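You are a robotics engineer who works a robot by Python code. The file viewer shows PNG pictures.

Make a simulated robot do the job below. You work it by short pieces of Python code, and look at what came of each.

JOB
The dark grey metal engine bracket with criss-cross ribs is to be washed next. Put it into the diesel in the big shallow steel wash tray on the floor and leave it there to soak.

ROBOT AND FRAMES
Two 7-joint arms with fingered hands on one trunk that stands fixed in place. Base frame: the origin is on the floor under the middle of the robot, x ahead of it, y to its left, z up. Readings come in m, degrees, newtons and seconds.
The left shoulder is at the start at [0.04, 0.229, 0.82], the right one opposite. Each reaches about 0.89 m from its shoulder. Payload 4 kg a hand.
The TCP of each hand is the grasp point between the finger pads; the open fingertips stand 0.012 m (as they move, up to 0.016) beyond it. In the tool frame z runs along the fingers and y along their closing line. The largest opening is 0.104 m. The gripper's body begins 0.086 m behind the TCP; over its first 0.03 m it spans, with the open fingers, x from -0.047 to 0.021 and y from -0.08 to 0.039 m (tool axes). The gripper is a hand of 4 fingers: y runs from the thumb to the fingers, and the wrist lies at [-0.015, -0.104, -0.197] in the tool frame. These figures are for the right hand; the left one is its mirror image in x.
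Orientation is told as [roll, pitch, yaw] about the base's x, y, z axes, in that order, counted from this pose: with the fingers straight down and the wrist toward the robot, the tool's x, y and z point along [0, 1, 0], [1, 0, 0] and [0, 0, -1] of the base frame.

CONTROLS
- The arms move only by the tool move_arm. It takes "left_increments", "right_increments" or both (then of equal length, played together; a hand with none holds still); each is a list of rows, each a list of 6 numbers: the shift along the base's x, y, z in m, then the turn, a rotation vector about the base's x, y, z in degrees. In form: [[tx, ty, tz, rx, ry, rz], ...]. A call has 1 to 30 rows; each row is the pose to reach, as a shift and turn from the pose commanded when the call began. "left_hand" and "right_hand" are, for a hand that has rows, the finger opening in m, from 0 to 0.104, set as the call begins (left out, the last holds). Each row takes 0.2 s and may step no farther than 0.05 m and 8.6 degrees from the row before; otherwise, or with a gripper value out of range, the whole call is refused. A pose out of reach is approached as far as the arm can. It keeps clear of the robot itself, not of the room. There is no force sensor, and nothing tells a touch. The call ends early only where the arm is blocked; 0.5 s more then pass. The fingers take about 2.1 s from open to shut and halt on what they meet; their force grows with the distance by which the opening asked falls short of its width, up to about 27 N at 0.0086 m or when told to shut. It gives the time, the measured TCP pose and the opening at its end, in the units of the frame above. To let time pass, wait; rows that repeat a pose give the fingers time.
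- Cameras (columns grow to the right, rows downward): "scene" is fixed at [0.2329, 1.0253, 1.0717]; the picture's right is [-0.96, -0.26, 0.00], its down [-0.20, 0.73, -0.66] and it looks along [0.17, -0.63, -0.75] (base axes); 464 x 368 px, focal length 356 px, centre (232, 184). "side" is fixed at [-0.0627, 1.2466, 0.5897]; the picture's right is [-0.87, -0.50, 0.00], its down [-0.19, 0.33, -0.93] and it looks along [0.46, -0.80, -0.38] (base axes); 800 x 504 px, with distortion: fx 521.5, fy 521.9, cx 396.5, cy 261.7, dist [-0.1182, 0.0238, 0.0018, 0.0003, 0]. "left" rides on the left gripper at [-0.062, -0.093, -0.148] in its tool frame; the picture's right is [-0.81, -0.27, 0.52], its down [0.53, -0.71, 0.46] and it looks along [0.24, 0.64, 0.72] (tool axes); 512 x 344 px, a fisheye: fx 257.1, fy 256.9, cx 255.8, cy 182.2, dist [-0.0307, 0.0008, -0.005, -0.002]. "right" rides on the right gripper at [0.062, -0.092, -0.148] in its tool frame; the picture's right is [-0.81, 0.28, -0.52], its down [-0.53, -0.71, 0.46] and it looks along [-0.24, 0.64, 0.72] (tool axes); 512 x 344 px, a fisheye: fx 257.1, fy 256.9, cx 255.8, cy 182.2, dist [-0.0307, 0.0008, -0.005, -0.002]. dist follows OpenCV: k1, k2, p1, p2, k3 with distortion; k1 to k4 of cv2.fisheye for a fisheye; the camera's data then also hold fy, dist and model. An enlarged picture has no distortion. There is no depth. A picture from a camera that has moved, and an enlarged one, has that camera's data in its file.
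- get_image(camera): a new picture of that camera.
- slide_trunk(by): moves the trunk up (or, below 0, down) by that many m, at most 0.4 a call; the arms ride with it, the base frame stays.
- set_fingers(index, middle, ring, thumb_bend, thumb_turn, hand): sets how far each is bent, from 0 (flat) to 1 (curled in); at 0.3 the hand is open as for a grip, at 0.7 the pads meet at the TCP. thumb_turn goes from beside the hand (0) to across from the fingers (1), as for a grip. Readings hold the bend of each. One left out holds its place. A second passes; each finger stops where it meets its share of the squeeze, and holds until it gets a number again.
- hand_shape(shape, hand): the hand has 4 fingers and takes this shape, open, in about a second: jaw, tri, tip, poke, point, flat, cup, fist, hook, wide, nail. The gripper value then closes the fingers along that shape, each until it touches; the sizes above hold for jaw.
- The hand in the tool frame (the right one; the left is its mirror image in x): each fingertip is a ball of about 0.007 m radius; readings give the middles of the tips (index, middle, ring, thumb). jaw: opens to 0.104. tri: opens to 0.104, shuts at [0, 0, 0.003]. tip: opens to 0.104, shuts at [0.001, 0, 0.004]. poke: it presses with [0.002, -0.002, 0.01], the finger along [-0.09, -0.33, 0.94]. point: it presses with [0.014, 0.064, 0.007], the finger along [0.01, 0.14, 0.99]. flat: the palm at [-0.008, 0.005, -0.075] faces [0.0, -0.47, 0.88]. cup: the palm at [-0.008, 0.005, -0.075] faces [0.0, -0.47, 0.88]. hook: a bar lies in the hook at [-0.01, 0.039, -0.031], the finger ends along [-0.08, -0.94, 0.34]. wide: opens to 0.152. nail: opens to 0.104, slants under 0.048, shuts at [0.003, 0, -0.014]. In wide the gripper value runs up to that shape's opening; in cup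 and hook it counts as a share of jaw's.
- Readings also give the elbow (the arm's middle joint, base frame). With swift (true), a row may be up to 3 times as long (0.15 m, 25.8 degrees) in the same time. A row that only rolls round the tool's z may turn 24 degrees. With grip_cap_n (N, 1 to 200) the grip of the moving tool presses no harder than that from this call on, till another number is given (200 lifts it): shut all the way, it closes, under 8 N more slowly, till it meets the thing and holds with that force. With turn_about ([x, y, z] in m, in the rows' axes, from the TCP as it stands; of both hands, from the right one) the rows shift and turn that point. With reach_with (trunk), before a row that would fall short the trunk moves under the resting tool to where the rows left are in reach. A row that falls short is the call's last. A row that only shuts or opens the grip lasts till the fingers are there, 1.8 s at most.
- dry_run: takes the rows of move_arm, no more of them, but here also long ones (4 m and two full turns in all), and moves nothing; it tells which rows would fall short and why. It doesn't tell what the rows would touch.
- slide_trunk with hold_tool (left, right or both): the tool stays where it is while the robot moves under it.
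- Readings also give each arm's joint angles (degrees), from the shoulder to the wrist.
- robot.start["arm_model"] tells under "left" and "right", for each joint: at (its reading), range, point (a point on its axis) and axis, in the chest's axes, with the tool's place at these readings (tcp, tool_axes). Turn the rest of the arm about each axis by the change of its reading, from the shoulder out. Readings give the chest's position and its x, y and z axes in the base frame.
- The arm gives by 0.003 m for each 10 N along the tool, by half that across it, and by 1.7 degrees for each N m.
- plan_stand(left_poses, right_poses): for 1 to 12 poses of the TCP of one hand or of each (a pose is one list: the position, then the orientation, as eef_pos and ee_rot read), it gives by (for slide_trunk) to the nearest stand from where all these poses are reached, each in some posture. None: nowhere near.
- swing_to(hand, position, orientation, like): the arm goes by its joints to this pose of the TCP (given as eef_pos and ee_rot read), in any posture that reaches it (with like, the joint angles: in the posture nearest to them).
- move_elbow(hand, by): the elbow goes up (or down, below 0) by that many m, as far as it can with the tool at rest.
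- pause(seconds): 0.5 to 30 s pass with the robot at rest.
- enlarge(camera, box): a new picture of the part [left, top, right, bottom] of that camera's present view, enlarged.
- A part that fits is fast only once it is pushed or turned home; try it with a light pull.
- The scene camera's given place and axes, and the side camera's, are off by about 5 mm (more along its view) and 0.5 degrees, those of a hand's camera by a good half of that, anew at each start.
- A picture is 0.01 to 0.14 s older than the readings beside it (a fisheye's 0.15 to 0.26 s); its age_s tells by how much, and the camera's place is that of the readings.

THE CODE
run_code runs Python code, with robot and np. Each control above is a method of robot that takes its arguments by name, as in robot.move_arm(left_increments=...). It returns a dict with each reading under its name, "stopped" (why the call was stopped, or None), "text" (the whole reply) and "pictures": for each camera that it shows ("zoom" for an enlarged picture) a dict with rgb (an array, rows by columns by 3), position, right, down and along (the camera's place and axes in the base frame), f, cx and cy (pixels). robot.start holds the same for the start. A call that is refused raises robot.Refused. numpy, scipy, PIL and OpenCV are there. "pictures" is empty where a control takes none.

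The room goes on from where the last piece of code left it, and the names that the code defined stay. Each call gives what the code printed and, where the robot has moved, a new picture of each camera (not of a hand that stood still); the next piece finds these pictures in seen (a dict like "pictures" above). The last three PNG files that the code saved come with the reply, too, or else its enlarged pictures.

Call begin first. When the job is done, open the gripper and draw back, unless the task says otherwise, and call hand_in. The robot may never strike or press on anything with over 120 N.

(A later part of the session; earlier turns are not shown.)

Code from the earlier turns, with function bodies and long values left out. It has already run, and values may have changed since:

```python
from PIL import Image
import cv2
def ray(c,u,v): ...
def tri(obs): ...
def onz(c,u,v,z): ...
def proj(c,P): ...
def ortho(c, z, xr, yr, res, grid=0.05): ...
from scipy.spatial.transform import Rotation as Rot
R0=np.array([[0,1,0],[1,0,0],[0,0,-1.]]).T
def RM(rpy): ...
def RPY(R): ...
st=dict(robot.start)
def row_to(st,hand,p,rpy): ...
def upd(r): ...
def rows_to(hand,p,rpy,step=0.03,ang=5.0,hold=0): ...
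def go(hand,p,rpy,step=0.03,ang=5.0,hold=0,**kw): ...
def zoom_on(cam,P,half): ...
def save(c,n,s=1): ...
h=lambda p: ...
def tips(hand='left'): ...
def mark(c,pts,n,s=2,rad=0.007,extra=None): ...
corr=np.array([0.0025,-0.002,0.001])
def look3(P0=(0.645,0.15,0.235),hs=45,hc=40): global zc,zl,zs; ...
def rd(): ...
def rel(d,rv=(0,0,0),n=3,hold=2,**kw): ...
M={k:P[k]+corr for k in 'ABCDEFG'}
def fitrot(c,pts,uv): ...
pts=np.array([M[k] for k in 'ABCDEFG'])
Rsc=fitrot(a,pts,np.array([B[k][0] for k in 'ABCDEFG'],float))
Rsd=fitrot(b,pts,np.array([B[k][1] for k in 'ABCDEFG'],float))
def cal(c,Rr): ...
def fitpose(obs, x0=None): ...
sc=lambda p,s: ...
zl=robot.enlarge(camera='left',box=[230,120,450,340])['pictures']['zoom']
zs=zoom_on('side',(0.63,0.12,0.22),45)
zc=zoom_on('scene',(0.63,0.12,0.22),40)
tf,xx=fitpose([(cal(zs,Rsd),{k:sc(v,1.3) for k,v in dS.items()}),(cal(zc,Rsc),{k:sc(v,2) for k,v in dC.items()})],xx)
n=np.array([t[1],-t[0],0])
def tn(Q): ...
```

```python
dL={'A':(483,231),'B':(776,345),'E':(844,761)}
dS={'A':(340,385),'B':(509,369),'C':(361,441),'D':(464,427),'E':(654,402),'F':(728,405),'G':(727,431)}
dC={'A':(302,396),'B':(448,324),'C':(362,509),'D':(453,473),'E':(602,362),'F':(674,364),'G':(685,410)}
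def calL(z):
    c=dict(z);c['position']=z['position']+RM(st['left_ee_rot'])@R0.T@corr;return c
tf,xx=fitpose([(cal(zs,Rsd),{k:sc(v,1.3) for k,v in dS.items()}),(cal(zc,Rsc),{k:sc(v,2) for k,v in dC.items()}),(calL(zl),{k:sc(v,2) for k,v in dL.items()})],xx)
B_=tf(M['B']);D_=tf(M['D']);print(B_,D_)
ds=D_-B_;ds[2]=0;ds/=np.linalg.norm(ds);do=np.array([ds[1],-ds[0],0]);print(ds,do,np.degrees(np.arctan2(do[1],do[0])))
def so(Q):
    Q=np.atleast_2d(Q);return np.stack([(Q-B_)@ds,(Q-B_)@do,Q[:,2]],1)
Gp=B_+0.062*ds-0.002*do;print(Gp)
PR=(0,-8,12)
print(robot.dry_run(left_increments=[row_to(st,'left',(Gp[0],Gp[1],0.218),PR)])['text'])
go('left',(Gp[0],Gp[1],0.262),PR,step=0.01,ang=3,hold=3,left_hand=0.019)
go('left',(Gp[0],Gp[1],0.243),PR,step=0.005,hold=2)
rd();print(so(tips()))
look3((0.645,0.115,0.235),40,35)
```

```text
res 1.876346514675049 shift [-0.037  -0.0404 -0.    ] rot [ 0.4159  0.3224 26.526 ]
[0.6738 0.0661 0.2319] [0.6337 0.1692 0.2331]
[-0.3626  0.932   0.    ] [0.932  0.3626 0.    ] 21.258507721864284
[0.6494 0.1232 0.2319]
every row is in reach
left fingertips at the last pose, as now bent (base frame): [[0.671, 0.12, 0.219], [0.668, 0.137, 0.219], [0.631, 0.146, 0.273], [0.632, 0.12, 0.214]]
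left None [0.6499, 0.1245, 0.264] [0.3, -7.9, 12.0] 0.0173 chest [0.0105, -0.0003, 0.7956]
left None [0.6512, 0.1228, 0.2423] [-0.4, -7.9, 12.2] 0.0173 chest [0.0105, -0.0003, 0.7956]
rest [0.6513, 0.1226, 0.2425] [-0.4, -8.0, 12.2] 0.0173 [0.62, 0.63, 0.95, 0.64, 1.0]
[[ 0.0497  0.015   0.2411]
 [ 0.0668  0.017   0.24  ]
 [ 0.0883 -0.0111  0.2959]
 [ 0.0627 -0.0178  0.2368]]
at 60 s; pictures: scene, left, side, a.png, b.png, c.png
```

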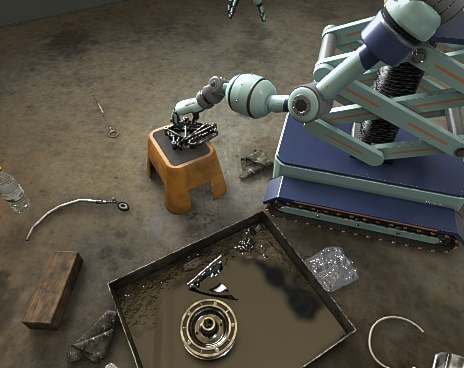

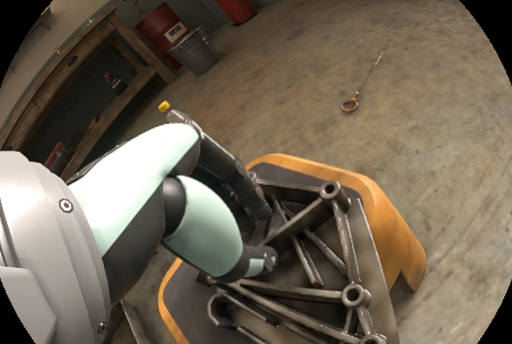

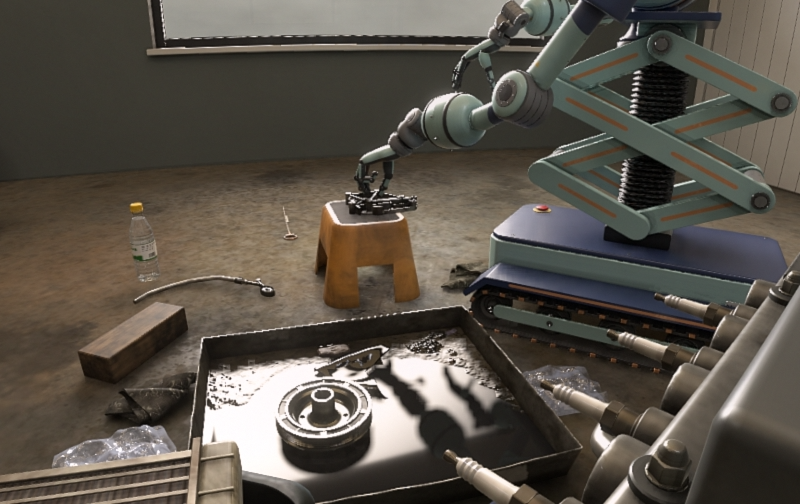

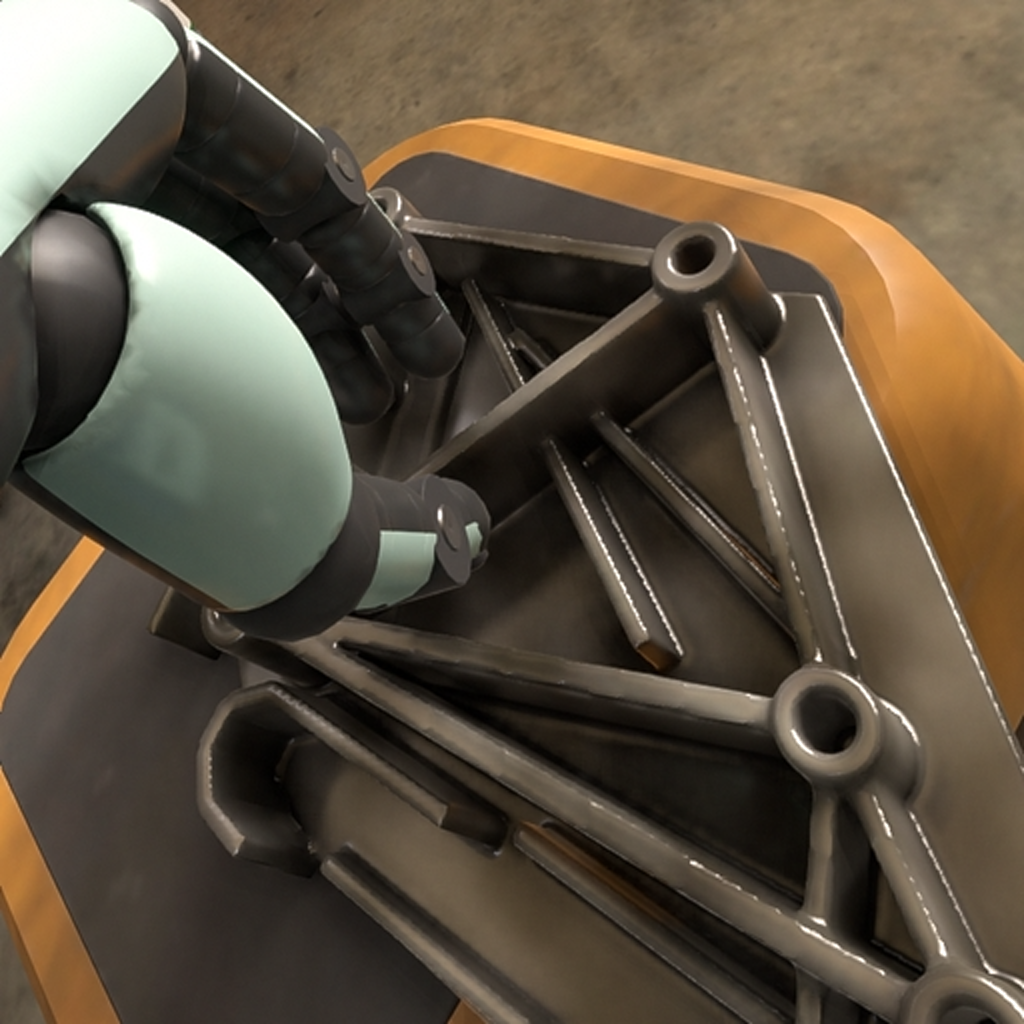

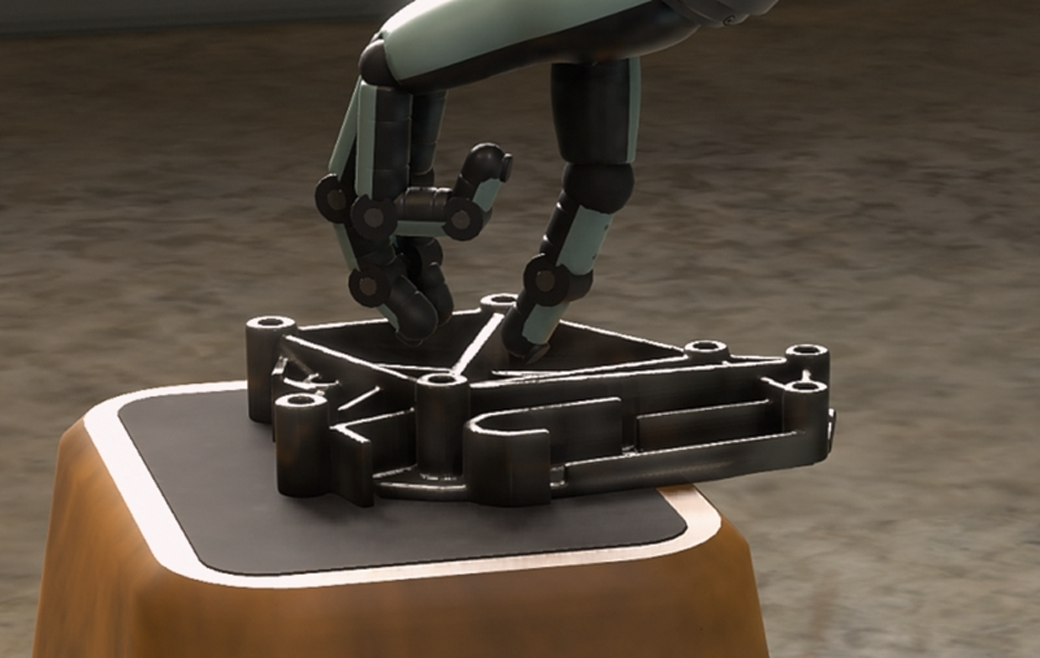

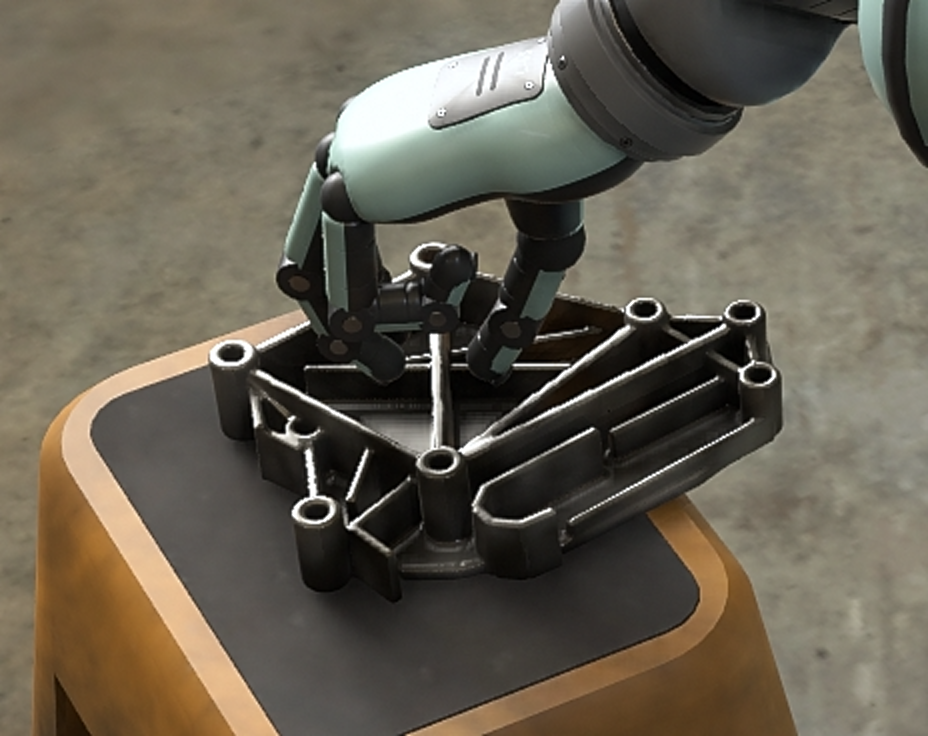

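```python
d=-0.0025*do+0.001*ds
rel((d[0],d[1],-0.010),n=4,hold=2);print(so(tips()))
rel((0,0,-0.006),n=3,hold=2);print(so(tips()))
rel((0,0,-0.005),n=3,hold=2);print(so(tips()))
rd();print(st['left_fingertips'])
look3((0.645,0.115,0.235),40,35)
```

```text
None [0.6474, 0.1243, 0.2323] [-0.4, -8.0, 12.2] 0.0173 [0.62, 0.63, 0.95, 0.64, 1.0]
[[ 0.0527  0.012   0.2309]
 [ 0.0698  0.014   0.2298]
 [ 0.0913 -0.0142  0.2857]
 [ 0.0657 -0.0208  0.2266]]
None [0.6477, 0.1219, 0.226] [-0.4, -8.0, 12.2] 0.0177 [0.62, 0.63, 0.95, 0.63, 1.0]
[[ 0.0503  0.0114  0.2246]
 [ 0.0674  0.0134  0.2235]
 [ 0.089  -0.0148  0.2794]
 [ 0.0634 -0.0214  0.2203]]
None [0.6477, 0.1219, 0.222] [-0.3, -8.0, 12.2] 0.018 [0.62, 0.63, 0.95, 0.63, 1.0]
[[ 0.0503  0.0114  0.2206]
 [ 0.0674  0.0134  0.2195]
 [ 0.0889 -0.0148  0.2754]
 [ 0.0636 -0.019   0.2166]]
rest [0.6476, 0.1221, 0.222] [-0.3, -8.0, 12.3] 0.0186 [0.62, 0.63, 0.95, 0.62, 1.0]
[[-0.0088, 0.017, 0.004], [0.0087, 0.0158, 0.0047], [0.0251, -0.0073, -0.0551], [-0.0011, -0.0158, 0.0031]]
at 64 s; pictures: scene, left, side, a.png, b.png, c.png
```

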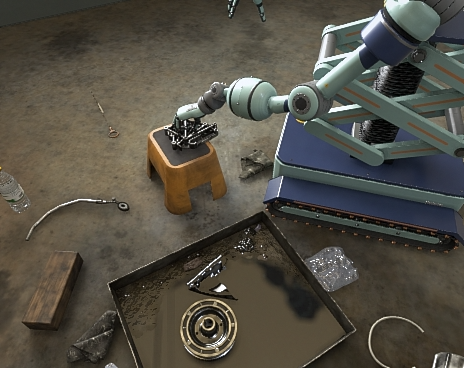

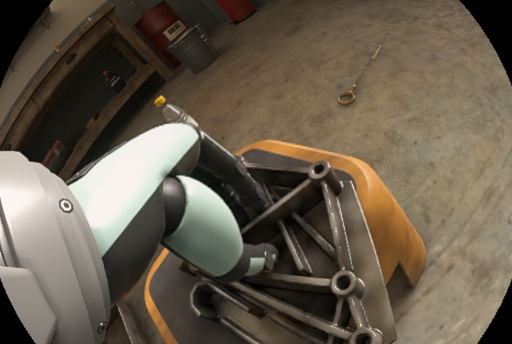

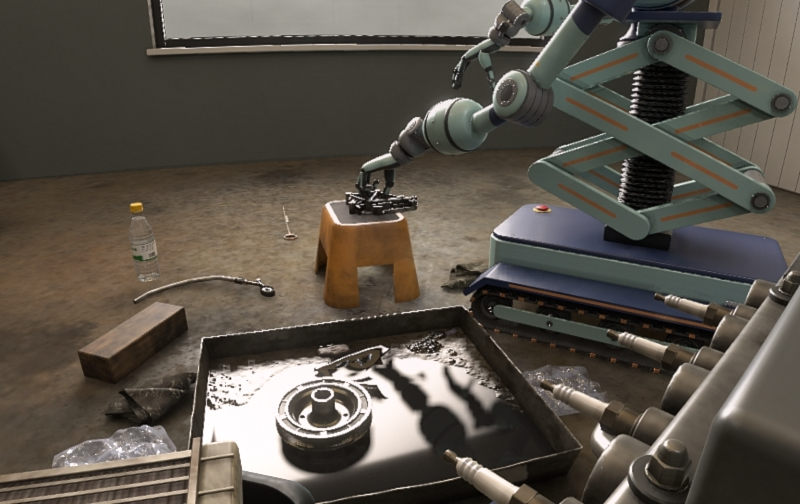

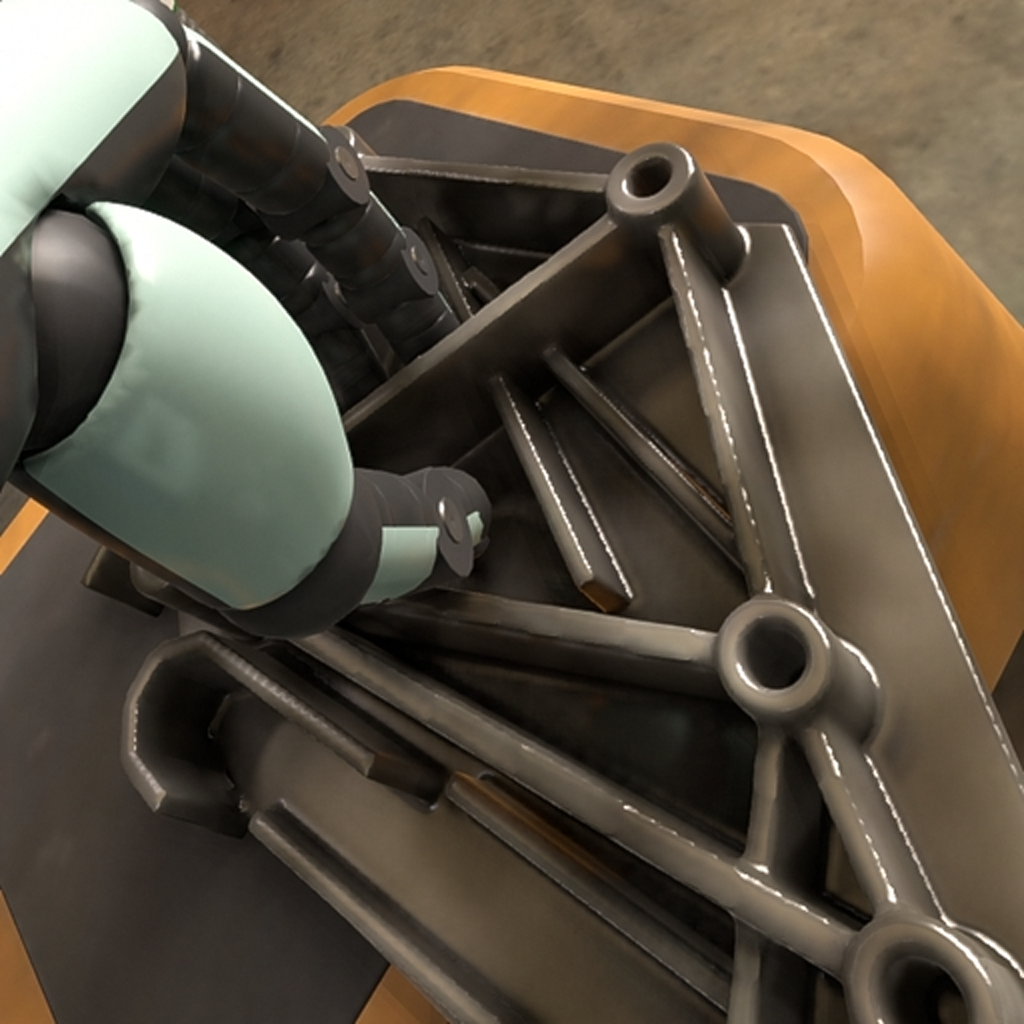

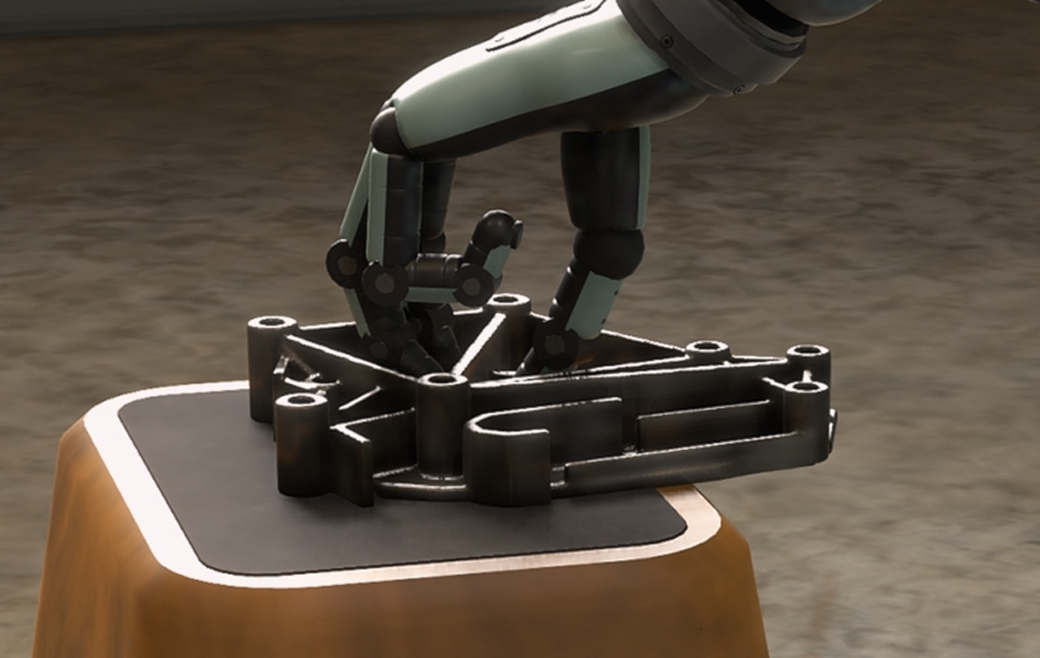

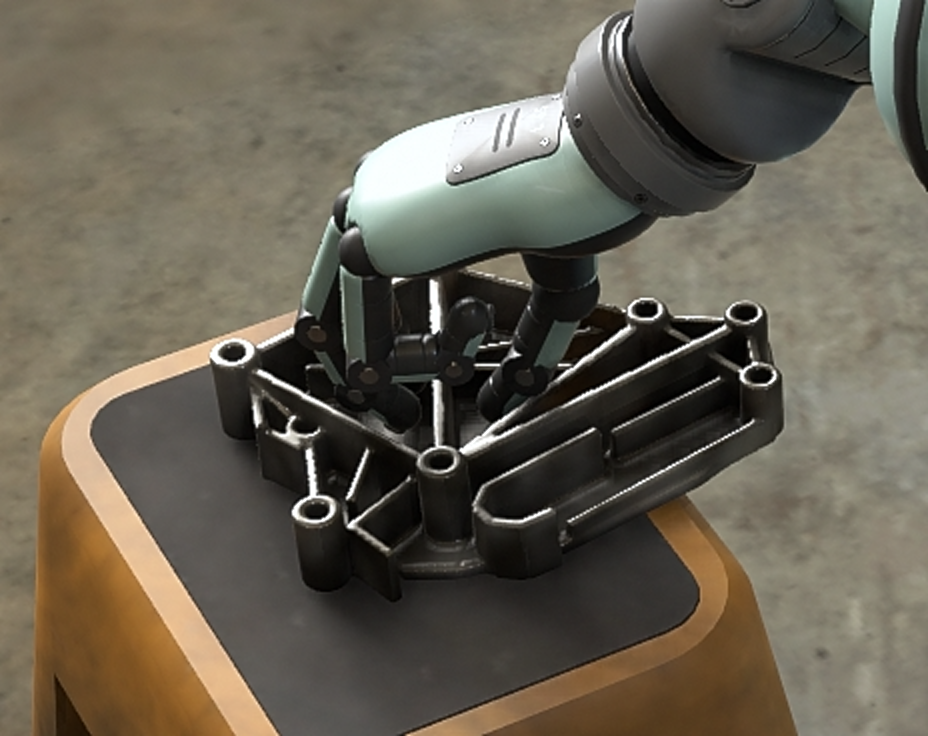

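```python
d=0.0025*do
rel((d[0],d[1],-0.002),n=3,hold=3,left_hand=0.013);print(so(tips()))
rel((0,0,0),n=1,hold=6,left_hand=0.0)
rd();print(so(tips()));print(st['left_fingertips'])
look3((0.645,0.115,0.235),40,35)
```

```text
None [0.6488, 0.1246, 0.2185] [-0.3, -8.0, 12.2] 0.0119 [0.66, 0.67, 0.98, 0.66, 1.0]
[[ 0.0538  0.0092  0.2166]
 [ 0.0711  0.0116  0.217 ]
 [ 0.0904 -0.0119  0.2767]
 [ 0.0652 -0.0137  0.2149]]
None [0.649, 0.1243, 0.2181] [-0.5, -8.0, 12.0] 0.0024 [0.69, 0.7, 1.0, 0.7, 1.0]
rest [0.649, 0.1243, 0.2183] [-0.3, -8.0, 12.3] 0.0009 [0.69, 0.7, 1.0, 0.7, 1.0]
[[ 0.0521  0.0052  0.2155]
 [ 0.0734  0.0068  0.2154]
 [ 0.0904 -0.0105  0.2828]
 [ 0.0637 -0.0078  0.2149]]
[[-0.0098, 0.0084, 0.0041], [0.0115, 0.0066, 0.0038], [0.0252, -0.0035, -0.0658], [-0.0004, -0.0062, 0.0026]]
at 68 s; pictures: scene, left, side, a.png, b.png, c.png
```

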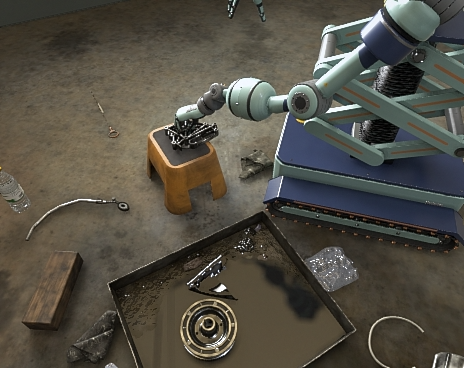

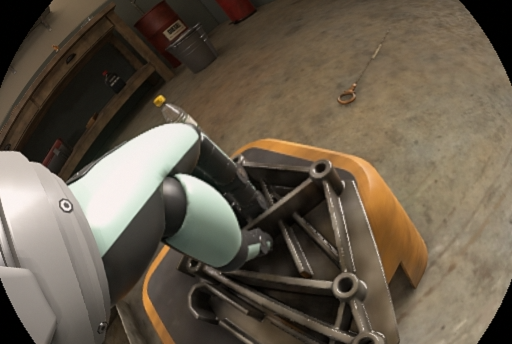

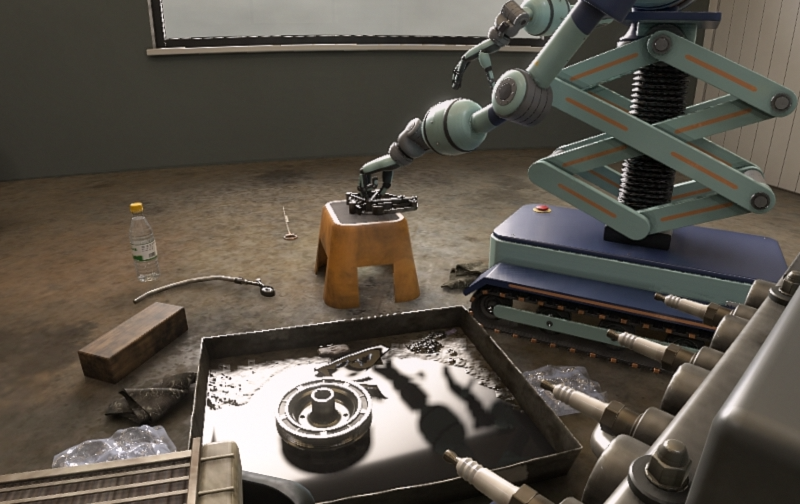

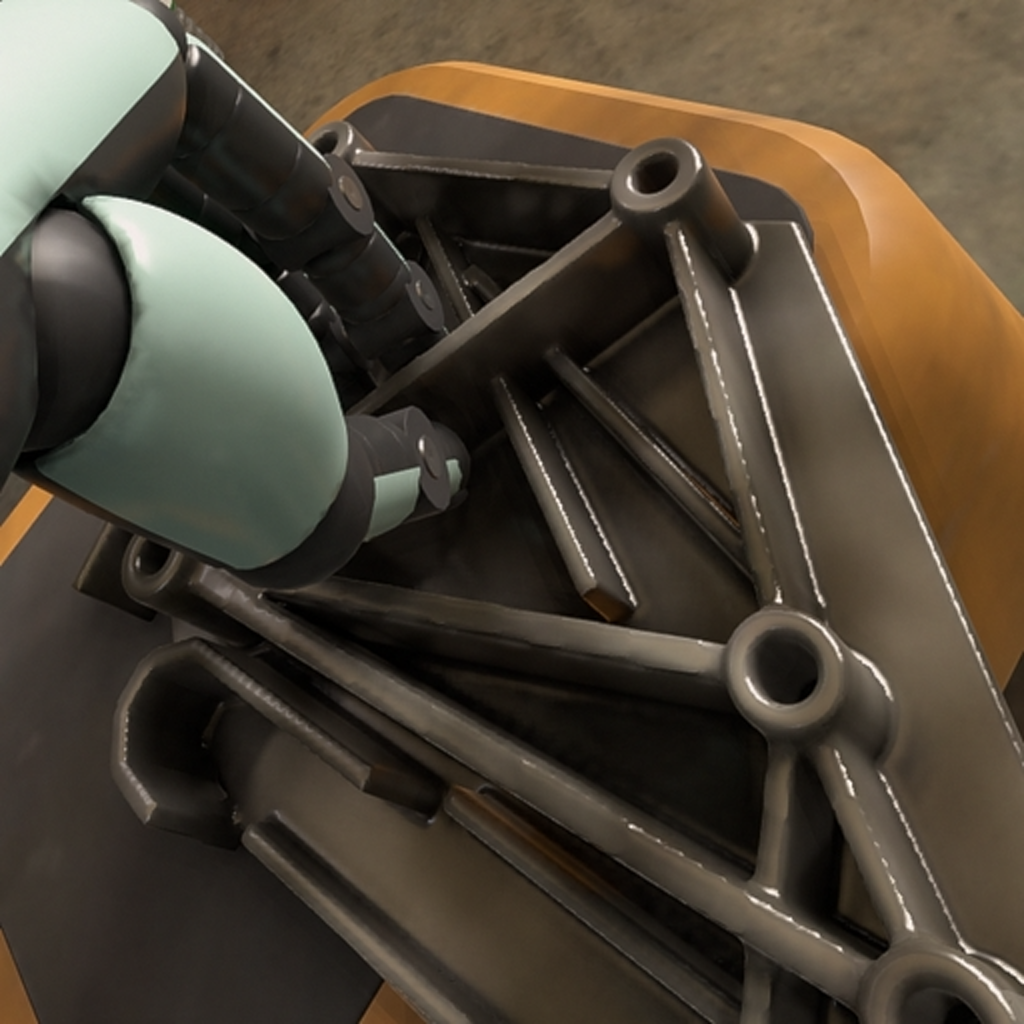

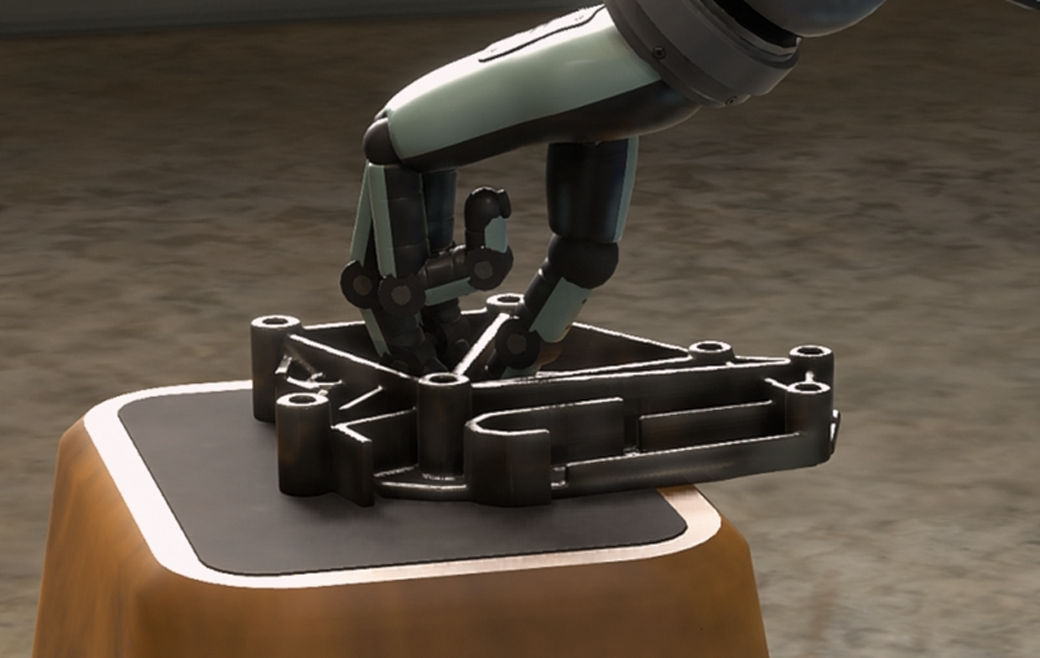

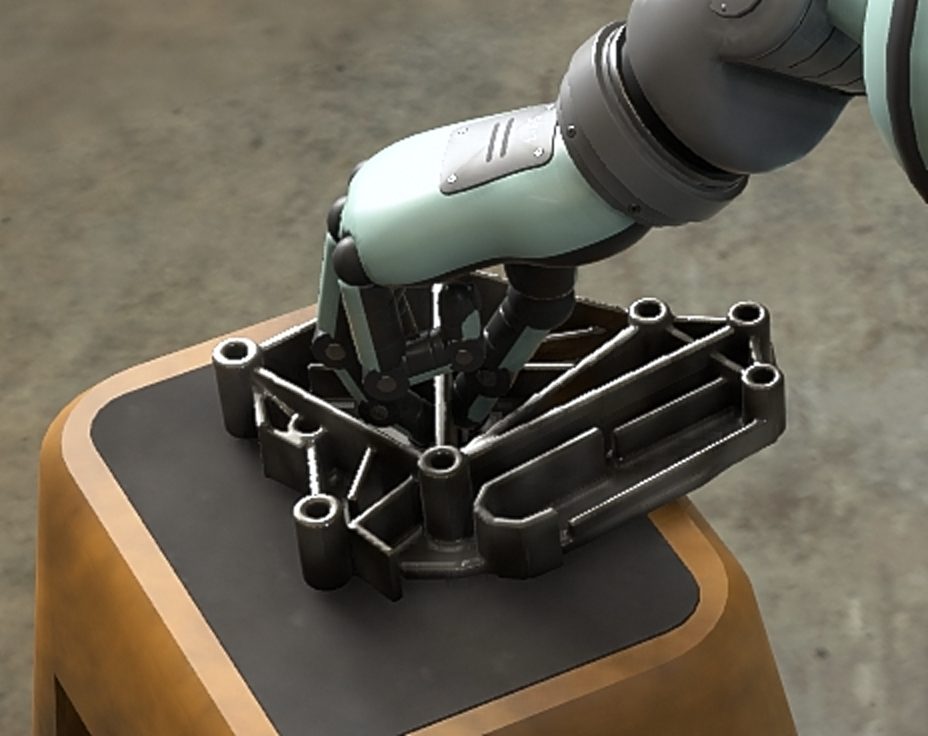

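```python
zl0=zl
grasp_pose=(np.array(st['left_eef_pos']),np.array(st['left_ee_rot']))
rel((0,0,0.016),n=8,hold=2);print(st['left_fingertips'])
rd()
look3((0.645,0.115,0.235),40,35)
```

```text
None [0.65, 0.1229, 0.2346] [-0.4, -8.1, 12.2] 0.0003 [0.7, 0.7, 1.0, 0.69, 1.0]
[[-0.0089, 0.0072, 0.004], [0.0071, 0.007, 0.0026], [0.0252, -0.0035, -0.0658], [0.0028, -0.0072, 0.0022]]
rest [0.65, 0.1229, 0.2346] [-0.4, -8.1, 12.2] 0.0004 [0.7, 0.7, 1.0, 0.7, 1.0]
at 71 s; pictures: scene, left, side, a.png, b.png, c.png
```

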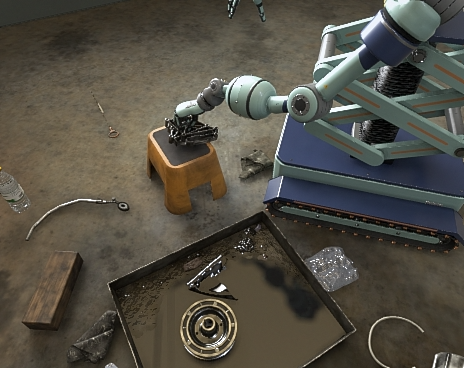

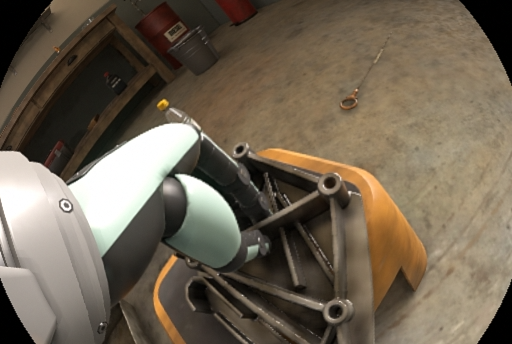

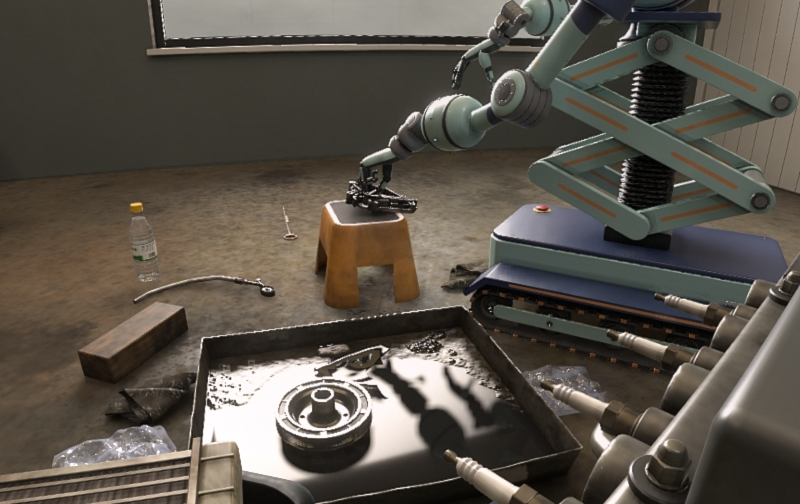

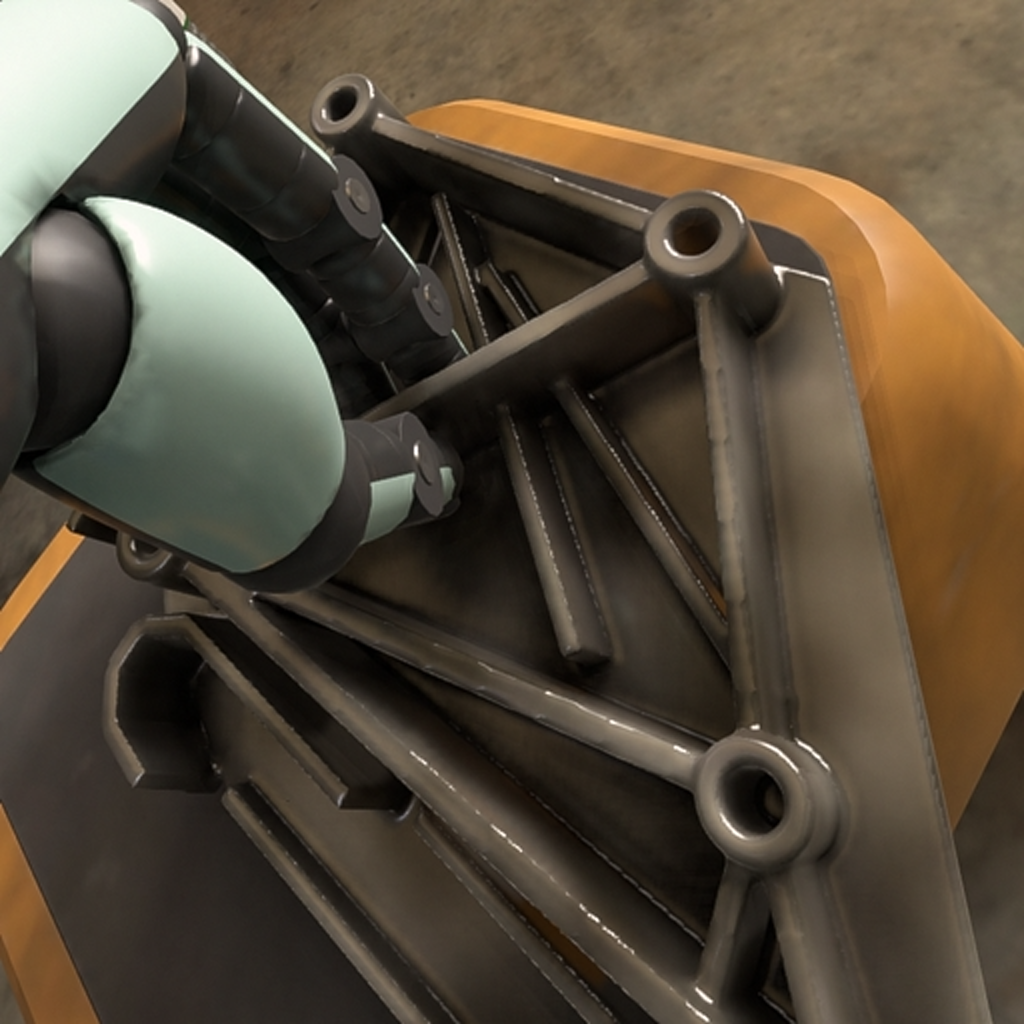

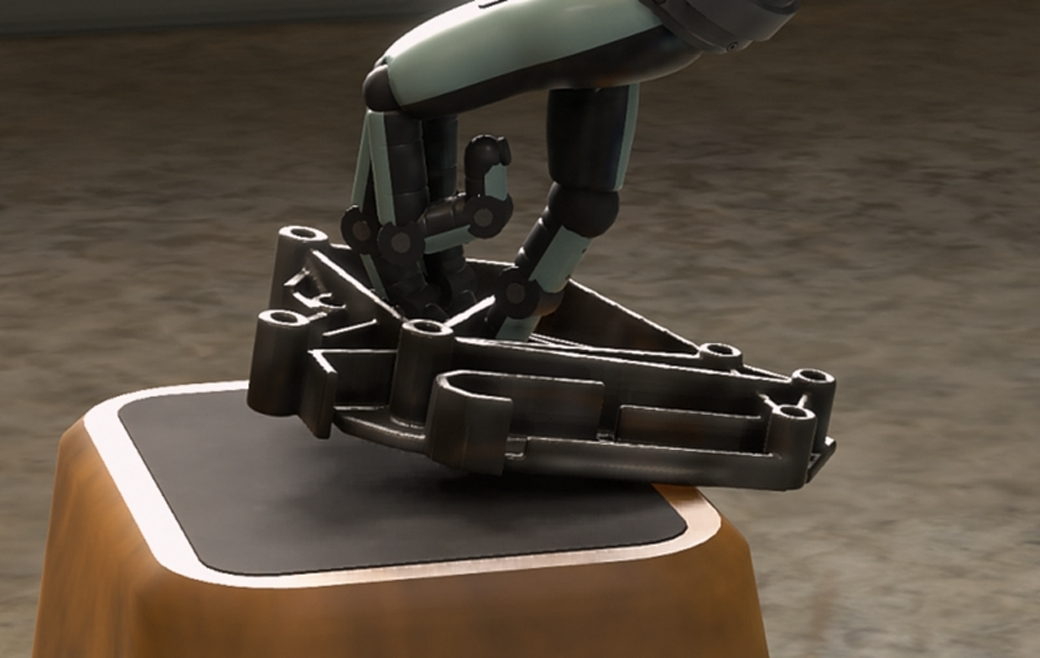

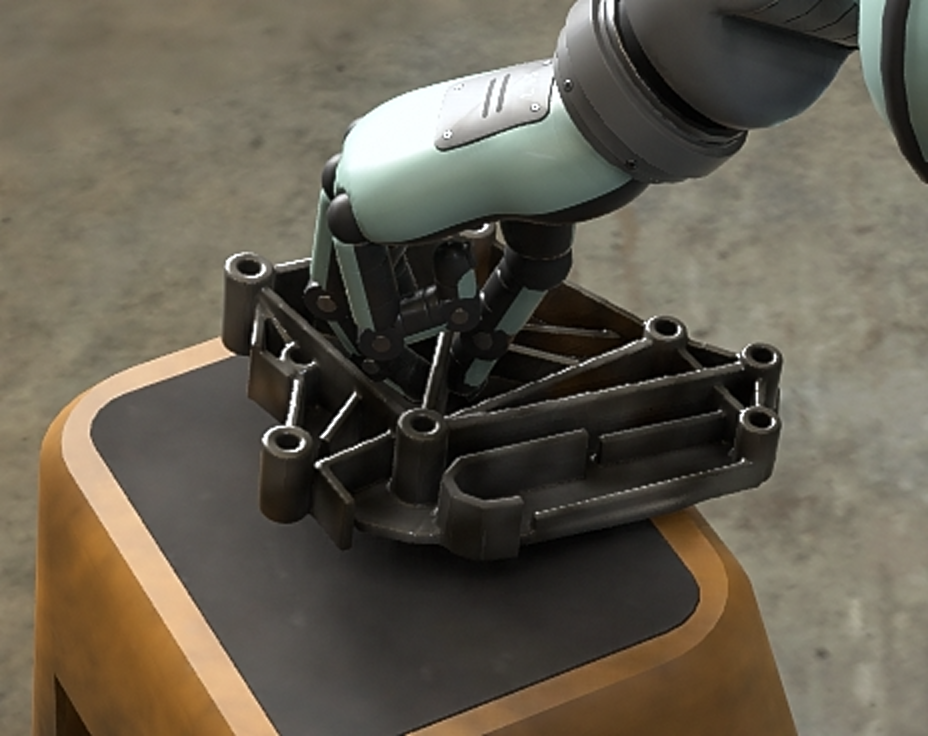

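```python
dL={'A':(343,104),'B':(694,236),'E':(755,797)}
dS={'A':(303,233),'C':(283,317),'D':(428,327),'E':(720,350),'F':(814,376),'G':(791,411)}
dC={'A':(247,266),'C':(286,441),'D':(421,424),'E':(664,327),'F':(762,355),'G':(759,420)}
tf1,x1=fitpose([(cal(zs,Rsd),{k:sc(v,1.3) for k,v in dS.items()}),(cal(zc,Rsc),{k:sc(v,2) for k,v in dC.items()}),(calL(zl),{k:sc(v,2) for k,v in dL.items()})],xx)
def tips_in_bracket(x):
    c0=pts.mean(0);Q=Rot.from_rotvec(x[3:]).inv().apply(tips()-c0-x[:3])+c0
    return so(tf(Q))
print(tips_in_bracket(x1)); print('tilt',np.degrees(np.arccos(Rot.from_rotvec(x1[3:]).as_matrix()[2,2])))
rel((0.004,0.012,0.010),n=6,hold=1)
rel((0.008,0.025,0.008),n=8,hold=2);print(st['left_fingertips'])
rd()
look3((0.655,0.15,0.245),40,35)
```

```text
res 3.9884605051916253 shift [-0.041  -0.0394  0.0101] rot [ 0.5171 -9.6541 15.8494]
[[ 0.0541  0.0073  0.2167]
 [ 0.0713  0.0068  0.2169]
 [ 0.0905 -0.0021  0.2852]
 [ 0.0642 -0.0069  0.2177]]
tilt 9.667792485745125
None [0.6531, 0.1356, 0.2461] [-0.3, -8.1, 12.3] 0.0009 [0.7, 0.71, 1.0, 0.69, 1.0]
None [0.6612, 0.1605, 0.254] [-0.3, -8.2, 12.3] 0.0015 [0.7, 0.71, 1.0, 0.69, 1.0]
[[-0.0073, 0.0086, 0.0026], [0.0101, 0.0047, 0.0034], [0.0252, -0.0035, -0.0658], [-0.0013, -0.0073, 0.0033]]
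rest [0.6611, 0.1604, 0.2539] [-0.3, -8.1, 12.2] 0.0004 [0.7, 0.71, 1.0, 0.7, 1.0]
at 76 s; pictures: scene, left, side, a.png, b.png, c.png
```

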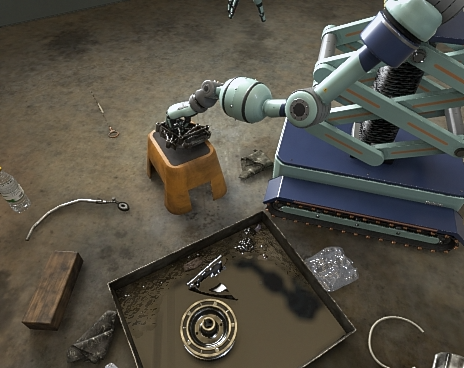

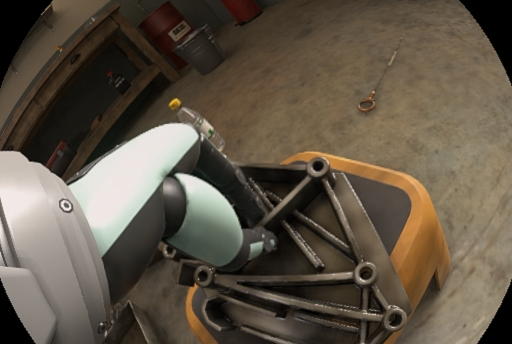

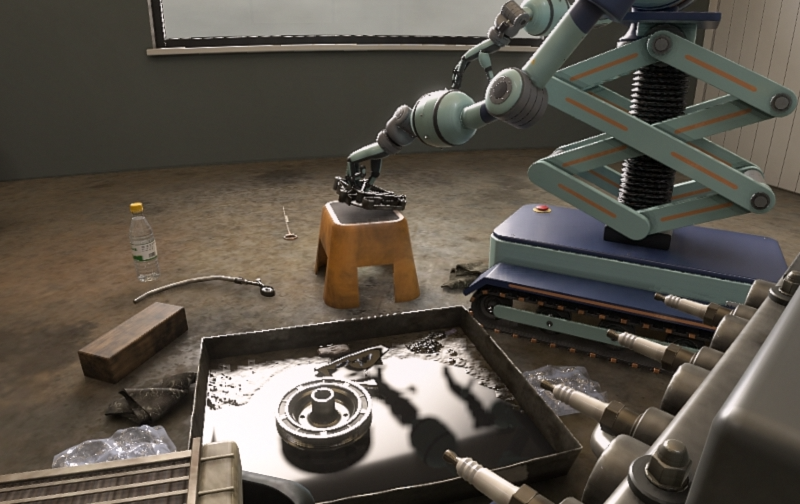

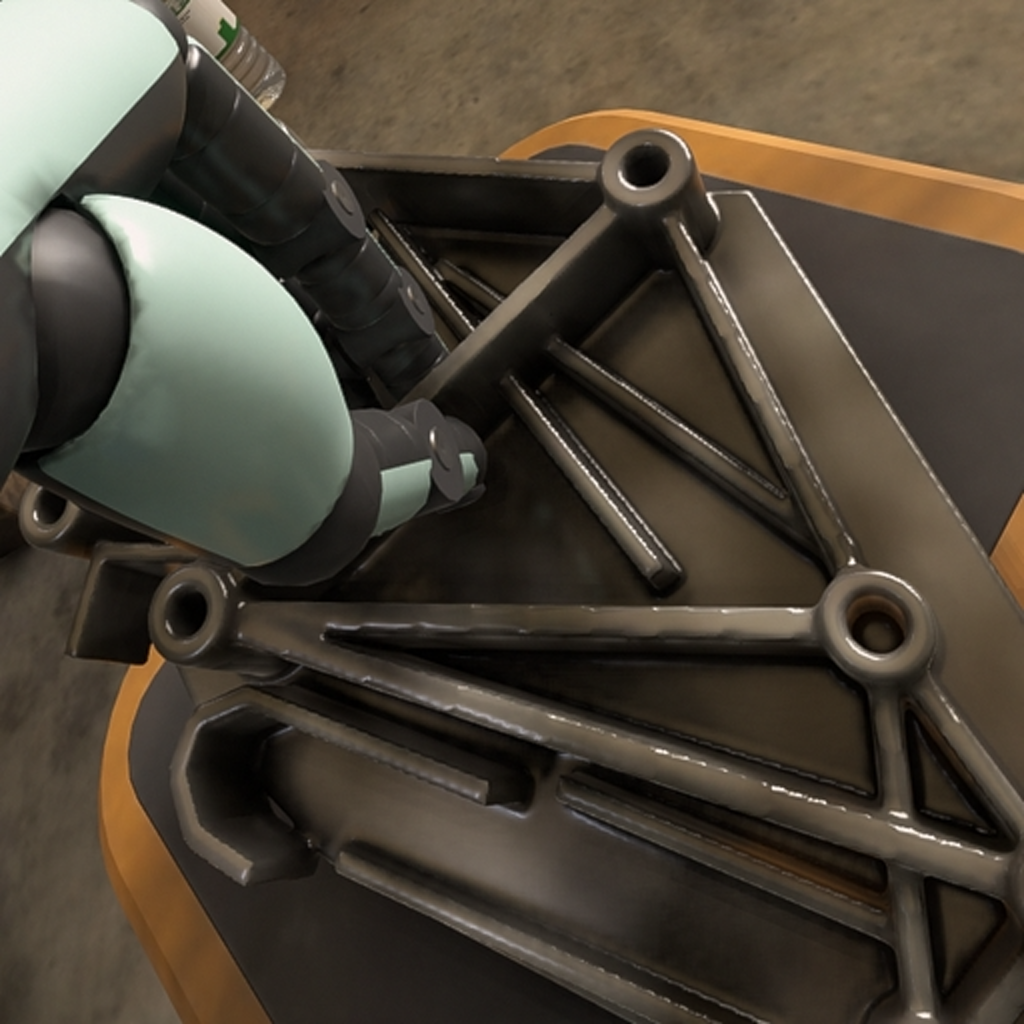

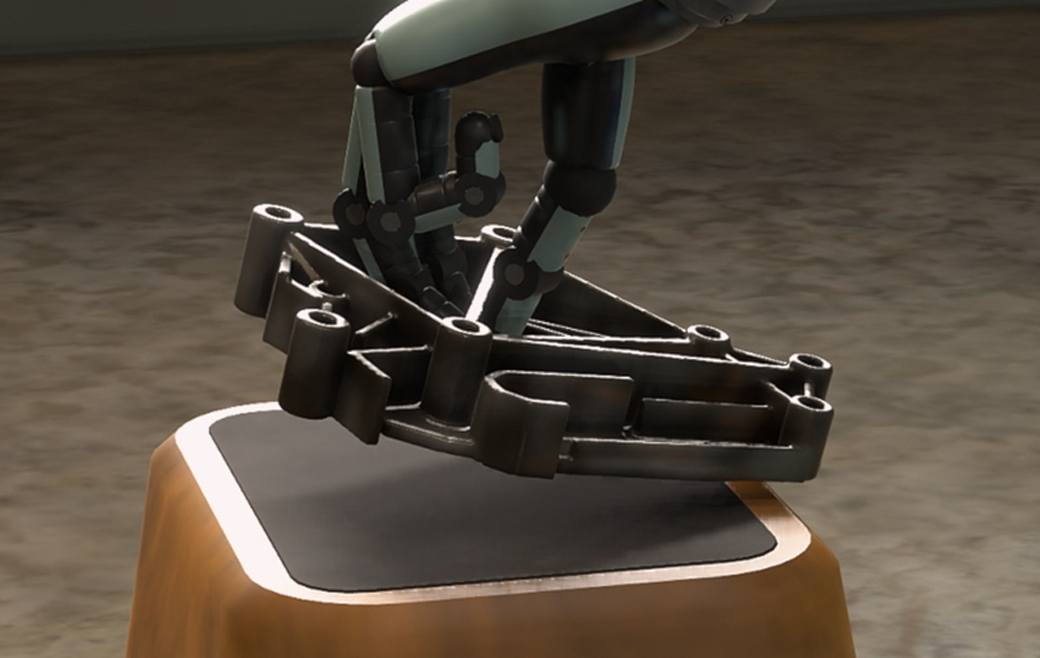

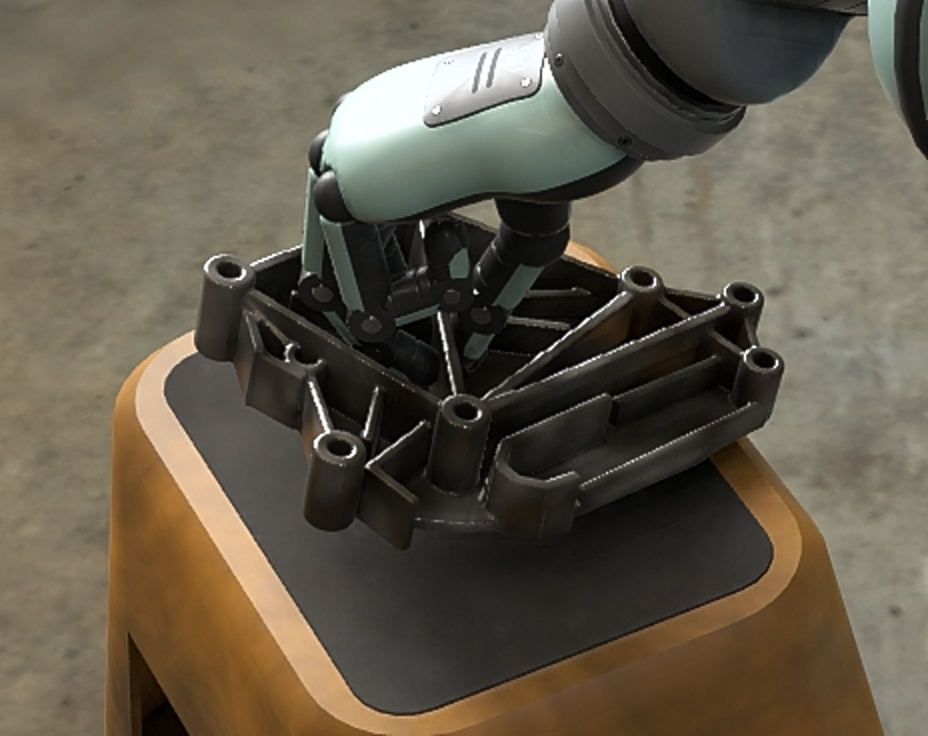

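```python
dL={'B':(646,166),'C':(48,509),'D':(190,611),'E':(875,625)}
dS={'A':(278,213),'C':(322,318),'D':(464,326),'E':(707,333),'F':(809,361),'G':(810,403)}
dC={'A':(228,269),'C':(339,446),'D':(464,411),'E':(640,279),'F':(742,294),'G':(762,360)}
tf2,x2=fitpose([(cal(zs,Rsd),{k:sc(v,1.3) for k,v in dS.items()}),(cal(zc,Rsc),{k:sc(v,2) for k,v in dC.items()}),(calL(zl),{k:sc(v,2) for k,v in dL.items()})],x1)
print(tips_in_bracket(x2)); print('tilt',np.degrees(np.arccos(Rot.from_rotvec(x2[3:]).as_matrix()[2,2])))
print('bottoms',[round(tf2([*M[k][:2],0.2])[2],4) for k in 'ABCDEFG'])
zl2=zl
rel((0,0,0.008),n=4,hold=1)
za=robot.enlarge(camera='left',box=[170,130,380,340])['pictures']['zoom'];print(st['left_fingertips'],st['t'])
upd(robot.pause(seconds=4));print(st['left_fingertips'],st['t'])
zb=robot.enlarge(camera='left',box=[170,130,380,340])['pictures']['zoom']
Image.fromarray(np.hstack([za['rgb'],zb['rgb']])).save('a.png')
def track(z0,z1,p,w=22,s=60):
    u,v=int(round(p[0])),int(round(p[1]));g0=cv2.cvtColor(z0['rgb'],cv2.COLOR_RGB2GRAY);g1=cv2.cvtColor(z1['rgb'],cv2.COLOR_RGB2GRAY)
    T=g0[v-w:v+w+1,u-w:u+w+1];x0,y0=max(0,u-w-s),max(0,v-w-s)
    Rm=cv2.matchTemplate(g1[y0:v+w+s+1,x0:u+w+s+1],T,cv2.TM_CCOEFF_NORMED);_,m,_,l=cv2.minMaxLoc(Rm)
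    return (l[0]+x0+w,l[1]+y0+w),round(m,2)
for k,v in dL.items():
    p=sc(v,2);print(k,p,track(zl2,za,p),track(zl2,zb,p))
zs=zoom_on('side',(0.655,0.15,0.245),40);save(zs,'b.png',1.3)
```

```text
res 8.384863396218321 shift [-0.0268 -0.0091  0.0251] rot [ -3.4141 -14.676   34.2401]
[[ 0.0517  0.0043  0.217 ]
 [ 0.0718  0.0072  0.2188]
 [ 0.0891  0.0132  0.2863]
 [ 0.0617 -0.0084  0.2196]]
tilt 15.059325211281177
bottoms [np.float64(0.2508), np.float64(0.2347), np.float64(0.2408), np.float64(0.231), np.float64(0.2152), np.float64(0.2062), np.float64(0.2044)]
None [0.6601, 0.1602, 0.2612] [-0.4, -8.1, 12.2] 0.0015 [0.71, 0.7, 1.0, 0.7, 1.0]
[[-0.0083, 0.0061, 0.0031], [0.0081, 0.0068, 0.0045], [0.0252, -0.0035, -0.0658], [0.0022, -0.0063, 0.0025]] 76.9
[[-0.0076, 0.0075, 0.0029], [0.0083, 0.0057, 0.0026], [0.0252, -0.0035, -0.0658], [-0.0009, -0.0081, 0.0029]] 80.9
B (322.75, 82.75) ((351, 134), 0.79) ((351, 117), 0.81)
C (23.75, 254.25) ((77, 283), 0.43) ((84, 306), 0.32)
D (94.75, 305.25) ((95, 283), 0.34) ((67, 269), 0.41)
E (437.25, 312.25) ((393, 279), 0.49) ((397, 253), 0.5)
at 81 s; pictures: scene, left, side, a.png, b.png
```

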